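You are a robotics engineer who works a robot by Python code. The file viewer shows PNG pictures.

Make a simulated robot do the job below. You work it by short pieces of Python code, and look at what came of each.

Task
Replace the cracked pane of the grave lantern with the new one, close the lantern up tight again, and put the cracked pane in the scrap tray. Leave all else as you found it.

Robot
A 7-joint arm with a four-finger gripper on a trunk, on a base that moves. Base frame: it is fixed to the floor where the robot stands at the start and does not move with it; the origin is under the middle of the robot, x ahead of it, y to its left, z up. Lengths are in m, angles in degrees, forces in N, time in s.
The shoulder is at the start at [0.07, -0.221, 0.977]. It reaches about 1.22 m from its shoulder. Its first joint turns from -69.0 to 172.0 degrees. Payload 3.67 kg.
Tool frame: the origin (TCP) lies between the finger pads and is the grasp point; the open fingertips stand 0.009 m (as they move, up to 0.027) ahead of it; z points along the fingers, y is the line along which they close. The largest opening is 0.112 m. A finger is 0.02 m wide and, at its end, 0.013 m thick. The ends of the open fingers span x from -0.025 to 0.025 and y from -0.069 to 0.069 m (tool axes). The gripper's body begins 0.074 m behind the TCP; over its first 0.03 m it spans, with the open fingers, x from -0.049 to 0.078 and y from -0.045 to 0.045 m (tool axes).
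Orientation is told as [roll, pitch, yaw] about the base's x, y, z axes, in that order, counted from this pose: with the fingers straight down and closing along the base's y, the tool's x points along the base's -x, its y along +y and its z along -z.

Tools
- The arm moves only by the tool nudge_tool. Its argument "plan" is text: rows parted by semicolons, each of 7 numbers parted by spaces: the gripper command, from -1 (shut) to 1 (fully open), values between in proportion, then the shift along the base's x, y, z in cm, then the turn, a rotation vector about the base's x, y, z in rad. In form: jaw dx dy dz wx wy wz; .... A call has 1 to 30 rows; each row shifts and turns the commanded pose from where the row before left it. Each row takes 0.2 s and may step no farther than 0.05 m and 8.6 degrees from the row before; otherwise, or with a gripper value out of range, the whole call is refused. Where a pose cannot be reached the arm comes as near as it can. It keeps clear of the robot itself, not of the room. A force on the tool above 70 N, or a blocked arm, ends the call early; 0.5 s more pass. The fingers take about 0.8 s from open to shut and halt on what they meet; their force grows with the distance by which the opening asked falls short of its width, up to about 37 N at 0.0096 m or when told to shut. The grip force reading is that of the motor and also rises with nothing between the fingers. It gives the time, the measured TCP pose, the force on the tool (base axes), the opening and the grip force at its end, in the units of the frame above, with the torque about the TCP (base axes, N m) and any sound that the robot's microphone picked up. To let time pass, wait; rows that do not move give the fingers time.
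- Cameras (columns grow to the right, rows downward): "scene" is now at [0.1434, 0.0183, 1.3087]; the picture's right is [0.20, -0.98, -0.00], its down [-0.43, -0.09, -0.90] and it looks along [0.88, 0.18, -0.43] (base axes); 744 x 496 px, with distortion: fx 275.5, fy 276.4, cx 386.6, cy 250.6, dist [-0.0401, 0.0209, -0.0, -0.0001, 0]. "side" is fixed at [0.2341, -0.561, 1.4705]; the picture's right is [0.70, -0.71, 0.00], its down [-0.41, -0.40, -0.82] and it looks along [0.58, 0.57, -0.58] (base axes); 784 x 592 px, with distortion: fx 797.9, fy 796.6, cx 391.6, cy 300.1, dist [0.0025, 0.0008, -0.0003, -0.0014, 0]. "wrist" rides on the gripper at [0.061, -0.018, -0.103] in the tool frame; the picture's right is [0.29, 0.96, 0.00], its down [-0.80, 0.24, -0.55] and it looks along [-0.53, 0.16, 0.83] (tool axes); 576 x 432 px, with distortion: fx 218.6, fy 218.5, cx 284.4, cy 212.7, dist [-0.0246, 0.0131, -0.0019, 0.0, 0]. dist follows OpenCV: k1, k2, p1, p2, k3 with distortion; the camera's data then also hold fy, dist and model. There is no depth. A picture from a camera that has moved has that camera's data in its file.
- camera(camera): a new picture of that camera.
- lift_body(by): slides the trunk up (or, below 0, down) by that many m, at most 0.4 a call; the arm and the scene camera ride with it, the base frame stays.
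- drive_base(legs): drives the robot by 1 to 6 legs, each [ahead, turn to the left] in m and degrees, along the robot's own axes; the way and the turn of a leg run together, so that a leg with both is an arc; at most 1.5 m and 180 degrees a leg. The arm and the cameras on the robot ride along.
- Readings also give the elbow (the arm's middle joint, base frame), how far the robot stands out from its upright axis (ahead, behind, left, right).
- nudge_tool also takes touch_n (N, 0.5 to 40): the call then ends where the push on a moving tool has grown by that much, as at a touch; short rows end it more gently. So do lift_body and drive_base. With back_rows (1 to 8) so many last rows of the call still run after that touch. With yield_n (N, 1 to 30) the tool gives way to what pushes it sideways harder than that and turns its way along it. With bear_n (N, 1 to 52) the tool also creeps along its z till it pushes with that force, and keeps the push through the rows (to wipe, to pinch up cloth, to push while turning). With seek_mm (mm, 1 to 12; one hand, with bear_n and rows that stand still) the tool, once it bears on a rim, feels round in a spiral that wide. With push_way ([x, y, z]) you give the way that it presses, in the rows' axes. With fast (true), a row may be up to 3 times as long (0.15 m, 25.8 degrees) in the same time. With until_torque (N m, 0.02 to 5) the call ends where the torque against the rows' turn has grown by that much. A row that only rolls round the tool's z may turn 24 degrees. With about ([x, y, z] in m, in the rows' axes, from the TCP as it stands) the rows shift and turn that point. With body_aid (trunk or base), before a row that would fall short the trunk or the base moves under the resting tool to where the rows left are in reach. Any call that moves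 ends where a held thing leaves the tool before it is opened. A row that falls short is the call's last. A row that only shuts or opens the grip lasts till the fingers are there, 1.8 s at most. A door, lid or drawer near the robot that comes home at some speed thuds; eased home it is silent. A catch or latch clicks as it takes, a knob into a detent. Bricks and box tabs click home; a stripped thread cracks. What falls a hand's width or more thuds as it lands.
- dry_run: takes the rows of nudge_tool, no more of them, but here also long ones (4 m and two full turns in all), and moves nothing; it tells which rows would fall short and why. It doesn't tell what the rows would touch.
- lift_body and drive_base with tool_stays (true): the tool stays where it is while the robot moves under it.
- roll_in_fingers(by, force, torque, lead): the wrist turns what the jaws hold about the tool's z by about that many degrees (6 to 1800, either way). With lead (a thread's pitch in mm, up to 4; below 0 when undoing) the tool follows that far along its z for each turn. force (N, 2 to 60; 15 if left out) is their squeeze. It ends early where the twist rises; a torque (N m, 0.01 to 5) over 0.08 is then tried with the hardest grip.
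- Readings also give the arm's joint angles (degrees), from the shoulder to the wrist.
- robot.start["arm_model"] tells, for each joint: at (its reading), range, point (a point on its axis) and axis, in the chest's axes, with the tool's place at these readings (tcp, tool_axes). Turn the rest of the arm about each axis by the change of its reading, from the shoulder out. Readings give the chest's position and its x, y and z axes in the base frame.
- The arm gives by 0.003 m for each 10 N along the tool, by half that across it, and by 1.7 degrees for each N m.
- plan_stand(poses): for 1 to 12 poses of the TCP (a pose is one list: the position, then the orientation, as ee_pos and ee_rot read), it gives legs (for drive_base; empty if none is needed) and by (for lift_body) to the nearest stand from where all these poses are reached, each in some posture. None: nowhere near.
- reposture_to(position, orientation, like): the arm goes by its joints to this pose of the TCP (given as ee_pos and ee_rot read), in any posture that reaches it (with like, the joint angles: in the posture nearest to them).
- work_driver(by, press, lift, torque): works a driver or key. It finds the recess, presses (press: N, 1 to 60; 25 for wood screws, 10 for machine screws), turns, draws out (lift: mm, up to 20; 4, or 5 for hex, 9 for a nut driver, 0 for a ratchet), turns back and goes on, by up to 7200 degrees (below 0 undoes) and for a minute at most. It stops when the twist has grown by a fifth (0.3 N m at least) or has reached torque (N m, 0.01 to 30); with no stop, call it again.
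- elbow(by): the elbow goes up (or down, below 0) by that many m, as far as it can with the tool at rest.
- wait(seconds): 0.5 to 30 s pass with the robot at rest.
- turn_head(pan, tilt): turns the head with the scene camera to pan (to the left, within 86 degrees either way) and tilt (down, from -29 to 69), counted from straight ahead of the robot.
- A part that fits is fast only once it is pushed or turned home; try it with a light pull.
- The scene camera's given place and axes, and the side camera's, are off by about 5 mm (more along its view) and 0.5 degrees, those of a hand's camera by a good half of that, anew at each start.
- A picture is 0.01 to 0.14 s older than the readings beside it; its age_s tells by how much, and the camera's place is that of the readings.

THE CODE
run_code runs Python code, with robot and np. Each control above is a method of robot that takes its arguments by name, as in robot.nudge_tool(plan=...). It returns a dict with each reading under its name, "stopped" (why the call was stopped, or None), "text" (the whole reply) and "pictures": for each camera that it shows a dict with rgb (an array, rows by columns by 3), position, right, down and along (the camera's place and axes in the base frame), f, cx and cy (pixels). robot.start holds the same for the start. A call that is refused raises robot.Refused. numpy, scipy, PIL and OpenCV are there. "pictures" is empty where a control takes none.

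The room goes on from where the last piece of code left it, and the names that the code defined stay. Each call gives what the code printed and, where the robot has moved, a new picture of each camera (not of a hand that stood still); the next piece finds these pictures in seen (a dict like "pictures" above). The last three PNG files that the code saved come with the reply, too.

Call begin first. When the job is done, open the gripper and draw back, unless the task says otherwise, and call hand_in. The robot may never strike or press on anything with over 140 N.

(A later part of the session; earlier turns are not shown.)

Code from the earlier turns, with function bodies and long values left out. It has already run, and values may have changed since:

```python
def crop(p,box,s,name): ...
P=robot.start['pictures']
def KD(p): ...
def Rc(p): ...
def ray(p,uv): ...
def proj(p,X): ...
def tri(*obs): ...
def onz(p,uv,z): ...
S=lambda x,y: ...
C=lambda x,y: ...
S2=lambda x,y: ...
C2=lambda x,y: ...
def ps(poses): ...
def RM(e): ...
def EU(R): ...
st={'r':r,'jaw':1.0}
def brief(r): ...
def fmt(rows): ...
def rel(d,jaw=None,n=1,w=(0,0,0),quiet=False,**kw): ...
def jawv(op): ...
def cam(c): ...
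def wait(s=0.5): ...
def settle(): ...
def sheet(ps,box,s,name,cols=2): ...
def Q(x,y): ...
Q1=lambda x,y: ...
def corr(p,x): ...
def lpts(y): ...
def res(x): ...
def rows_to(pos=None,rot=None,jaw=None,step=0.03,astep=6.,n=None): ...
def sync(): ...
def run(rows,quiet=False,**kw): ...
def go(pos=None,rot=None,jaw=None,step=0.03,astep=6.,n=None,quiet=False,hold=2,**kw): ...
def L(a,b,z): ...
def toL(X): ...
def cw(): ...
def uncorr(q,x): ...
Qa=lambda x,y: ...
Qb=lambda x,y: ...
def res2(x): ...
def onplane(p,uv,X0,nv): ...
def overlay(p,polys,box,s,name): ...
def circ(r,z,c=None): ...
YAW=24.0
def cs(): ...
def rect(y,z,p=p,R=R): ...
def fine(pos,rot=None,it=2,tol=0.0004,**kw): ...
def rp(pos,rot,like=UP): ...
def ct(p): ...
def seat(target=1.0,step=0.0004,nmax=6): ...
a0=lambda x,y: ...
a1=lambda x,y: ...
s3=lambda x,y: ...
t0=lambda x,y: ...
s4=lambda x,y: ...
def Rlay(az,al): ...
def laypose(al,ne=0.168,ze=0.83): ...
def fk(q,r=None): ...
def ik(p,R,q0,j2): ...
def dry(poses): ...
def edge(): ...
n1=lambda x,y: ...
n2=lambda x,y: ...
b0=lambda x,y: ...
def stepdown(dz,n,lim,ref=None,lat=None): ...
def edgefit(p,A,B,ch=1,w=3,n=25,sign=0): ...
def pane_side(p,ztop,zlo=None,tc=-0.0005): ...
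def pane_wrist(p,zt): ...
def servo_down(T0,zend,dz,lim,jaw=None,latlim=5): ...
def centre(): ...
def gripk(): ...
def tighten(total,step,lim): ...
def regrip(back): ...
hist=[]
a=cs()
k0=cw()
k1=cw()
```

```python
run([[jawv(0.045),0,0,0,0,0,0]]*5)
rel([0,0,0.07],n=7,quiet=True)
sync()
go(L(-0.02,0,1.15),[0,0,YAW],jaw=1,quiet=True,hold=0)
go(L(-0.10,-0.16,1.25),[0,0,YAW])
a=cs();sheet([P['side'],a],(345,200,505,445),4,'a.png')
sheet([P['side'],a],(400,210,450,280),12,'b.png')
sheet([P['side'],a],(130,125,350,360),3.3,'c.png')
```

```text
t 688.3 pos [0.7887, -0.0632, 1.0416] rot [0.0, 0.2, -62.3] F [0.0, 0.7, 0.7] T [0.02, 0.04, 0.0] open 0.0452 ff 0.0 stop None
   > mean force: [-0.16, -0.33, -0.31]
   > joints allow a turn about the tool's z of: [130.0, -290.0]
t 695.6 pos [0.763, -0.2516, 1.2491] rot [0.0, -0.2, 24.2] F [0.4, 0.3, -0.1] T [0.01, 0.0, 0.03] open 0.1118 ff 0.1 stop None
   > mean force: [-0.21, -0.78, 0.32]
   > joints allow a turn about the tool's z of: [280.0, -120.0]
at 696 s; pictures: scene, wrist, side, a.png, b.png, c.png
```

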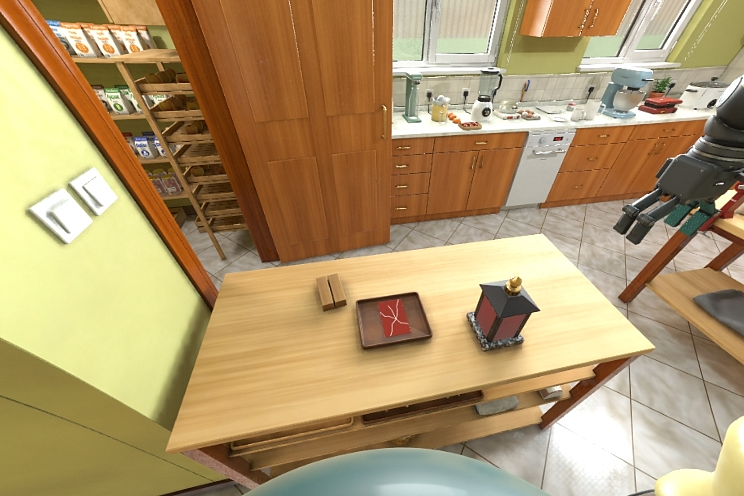

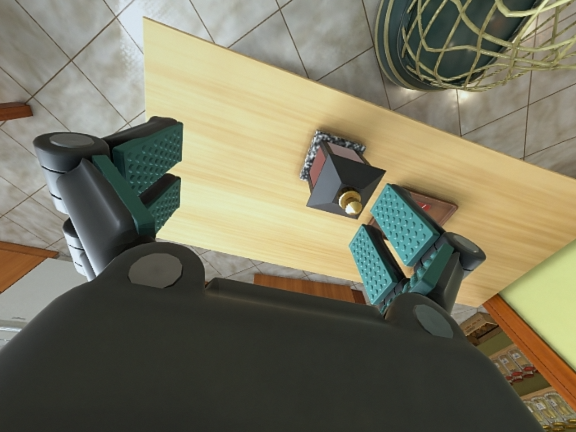

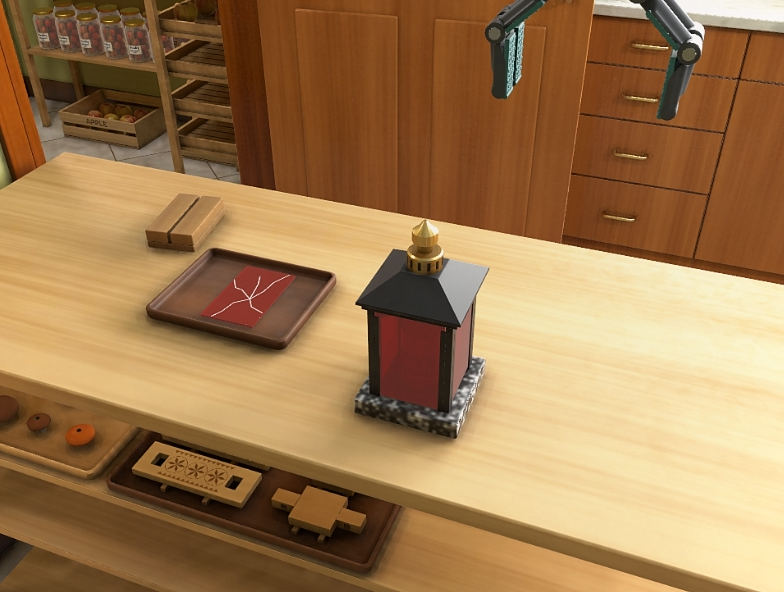

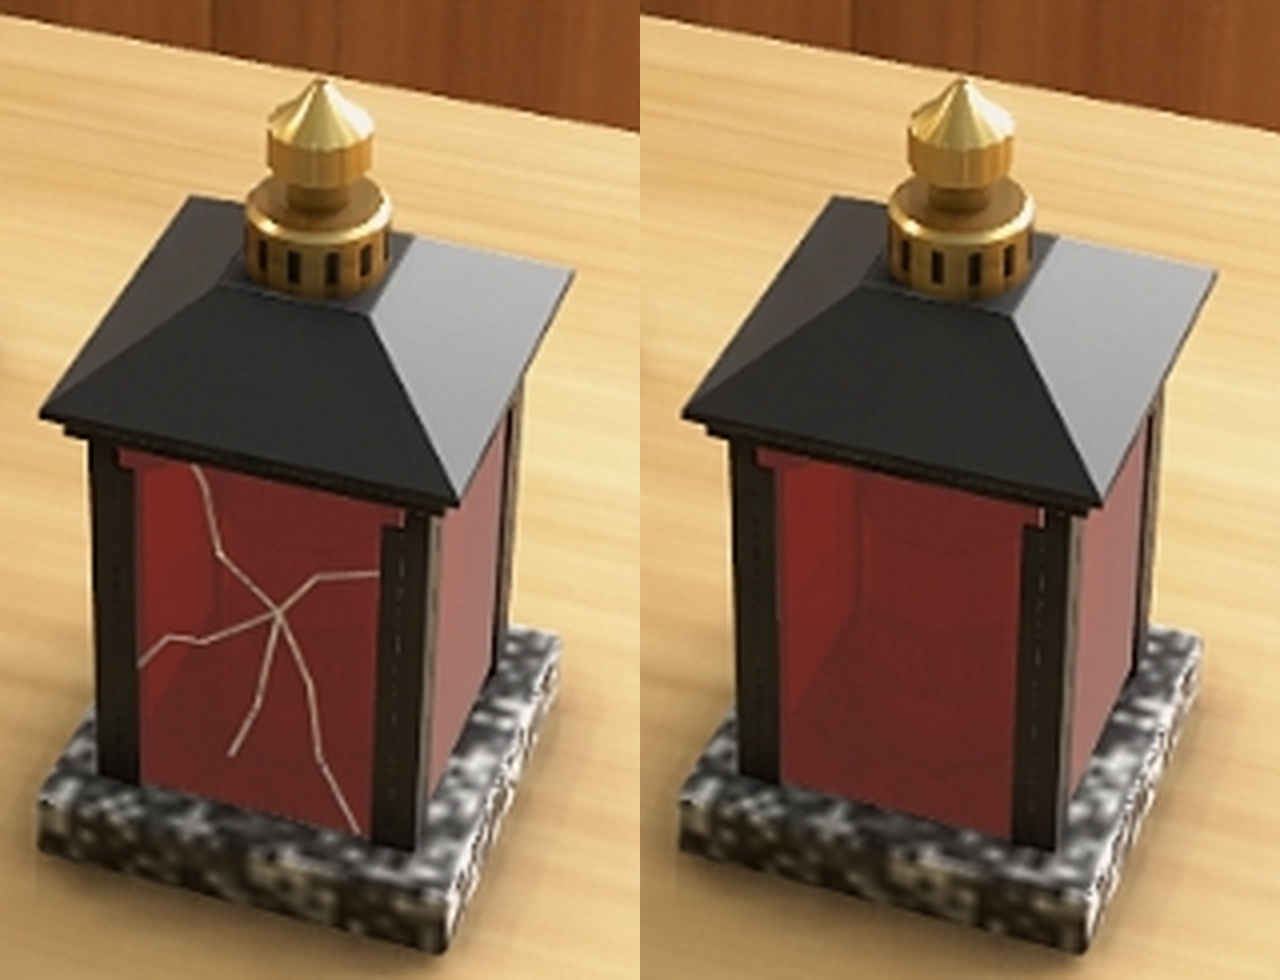

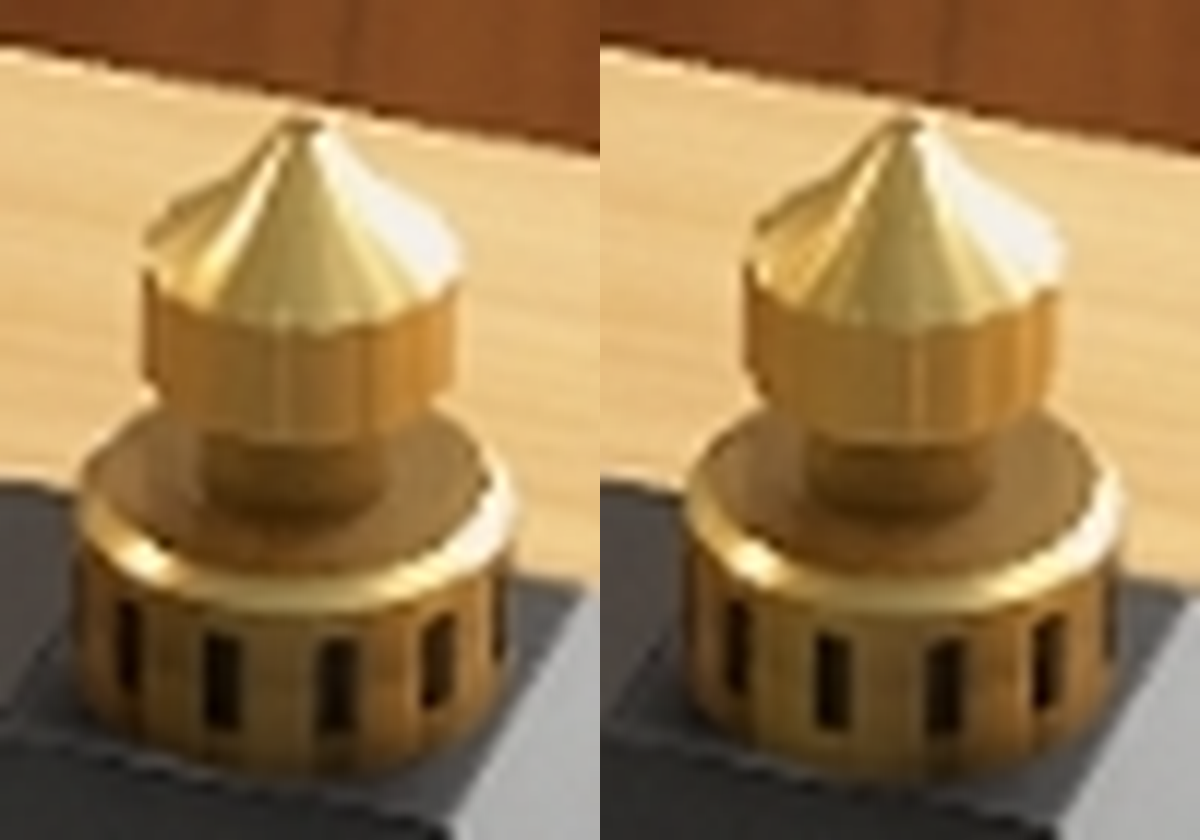

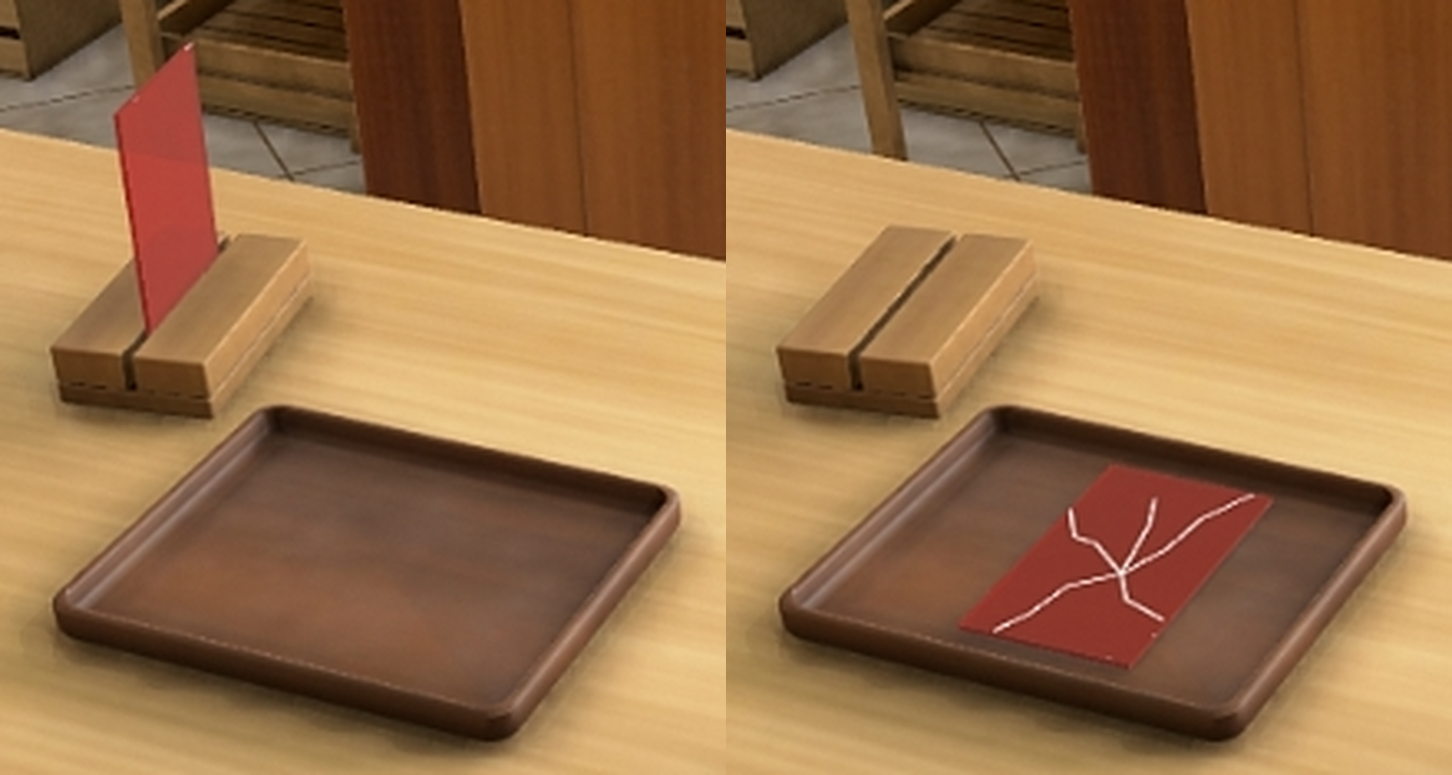

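Request:
hand_in()

```text
Handed in.
```

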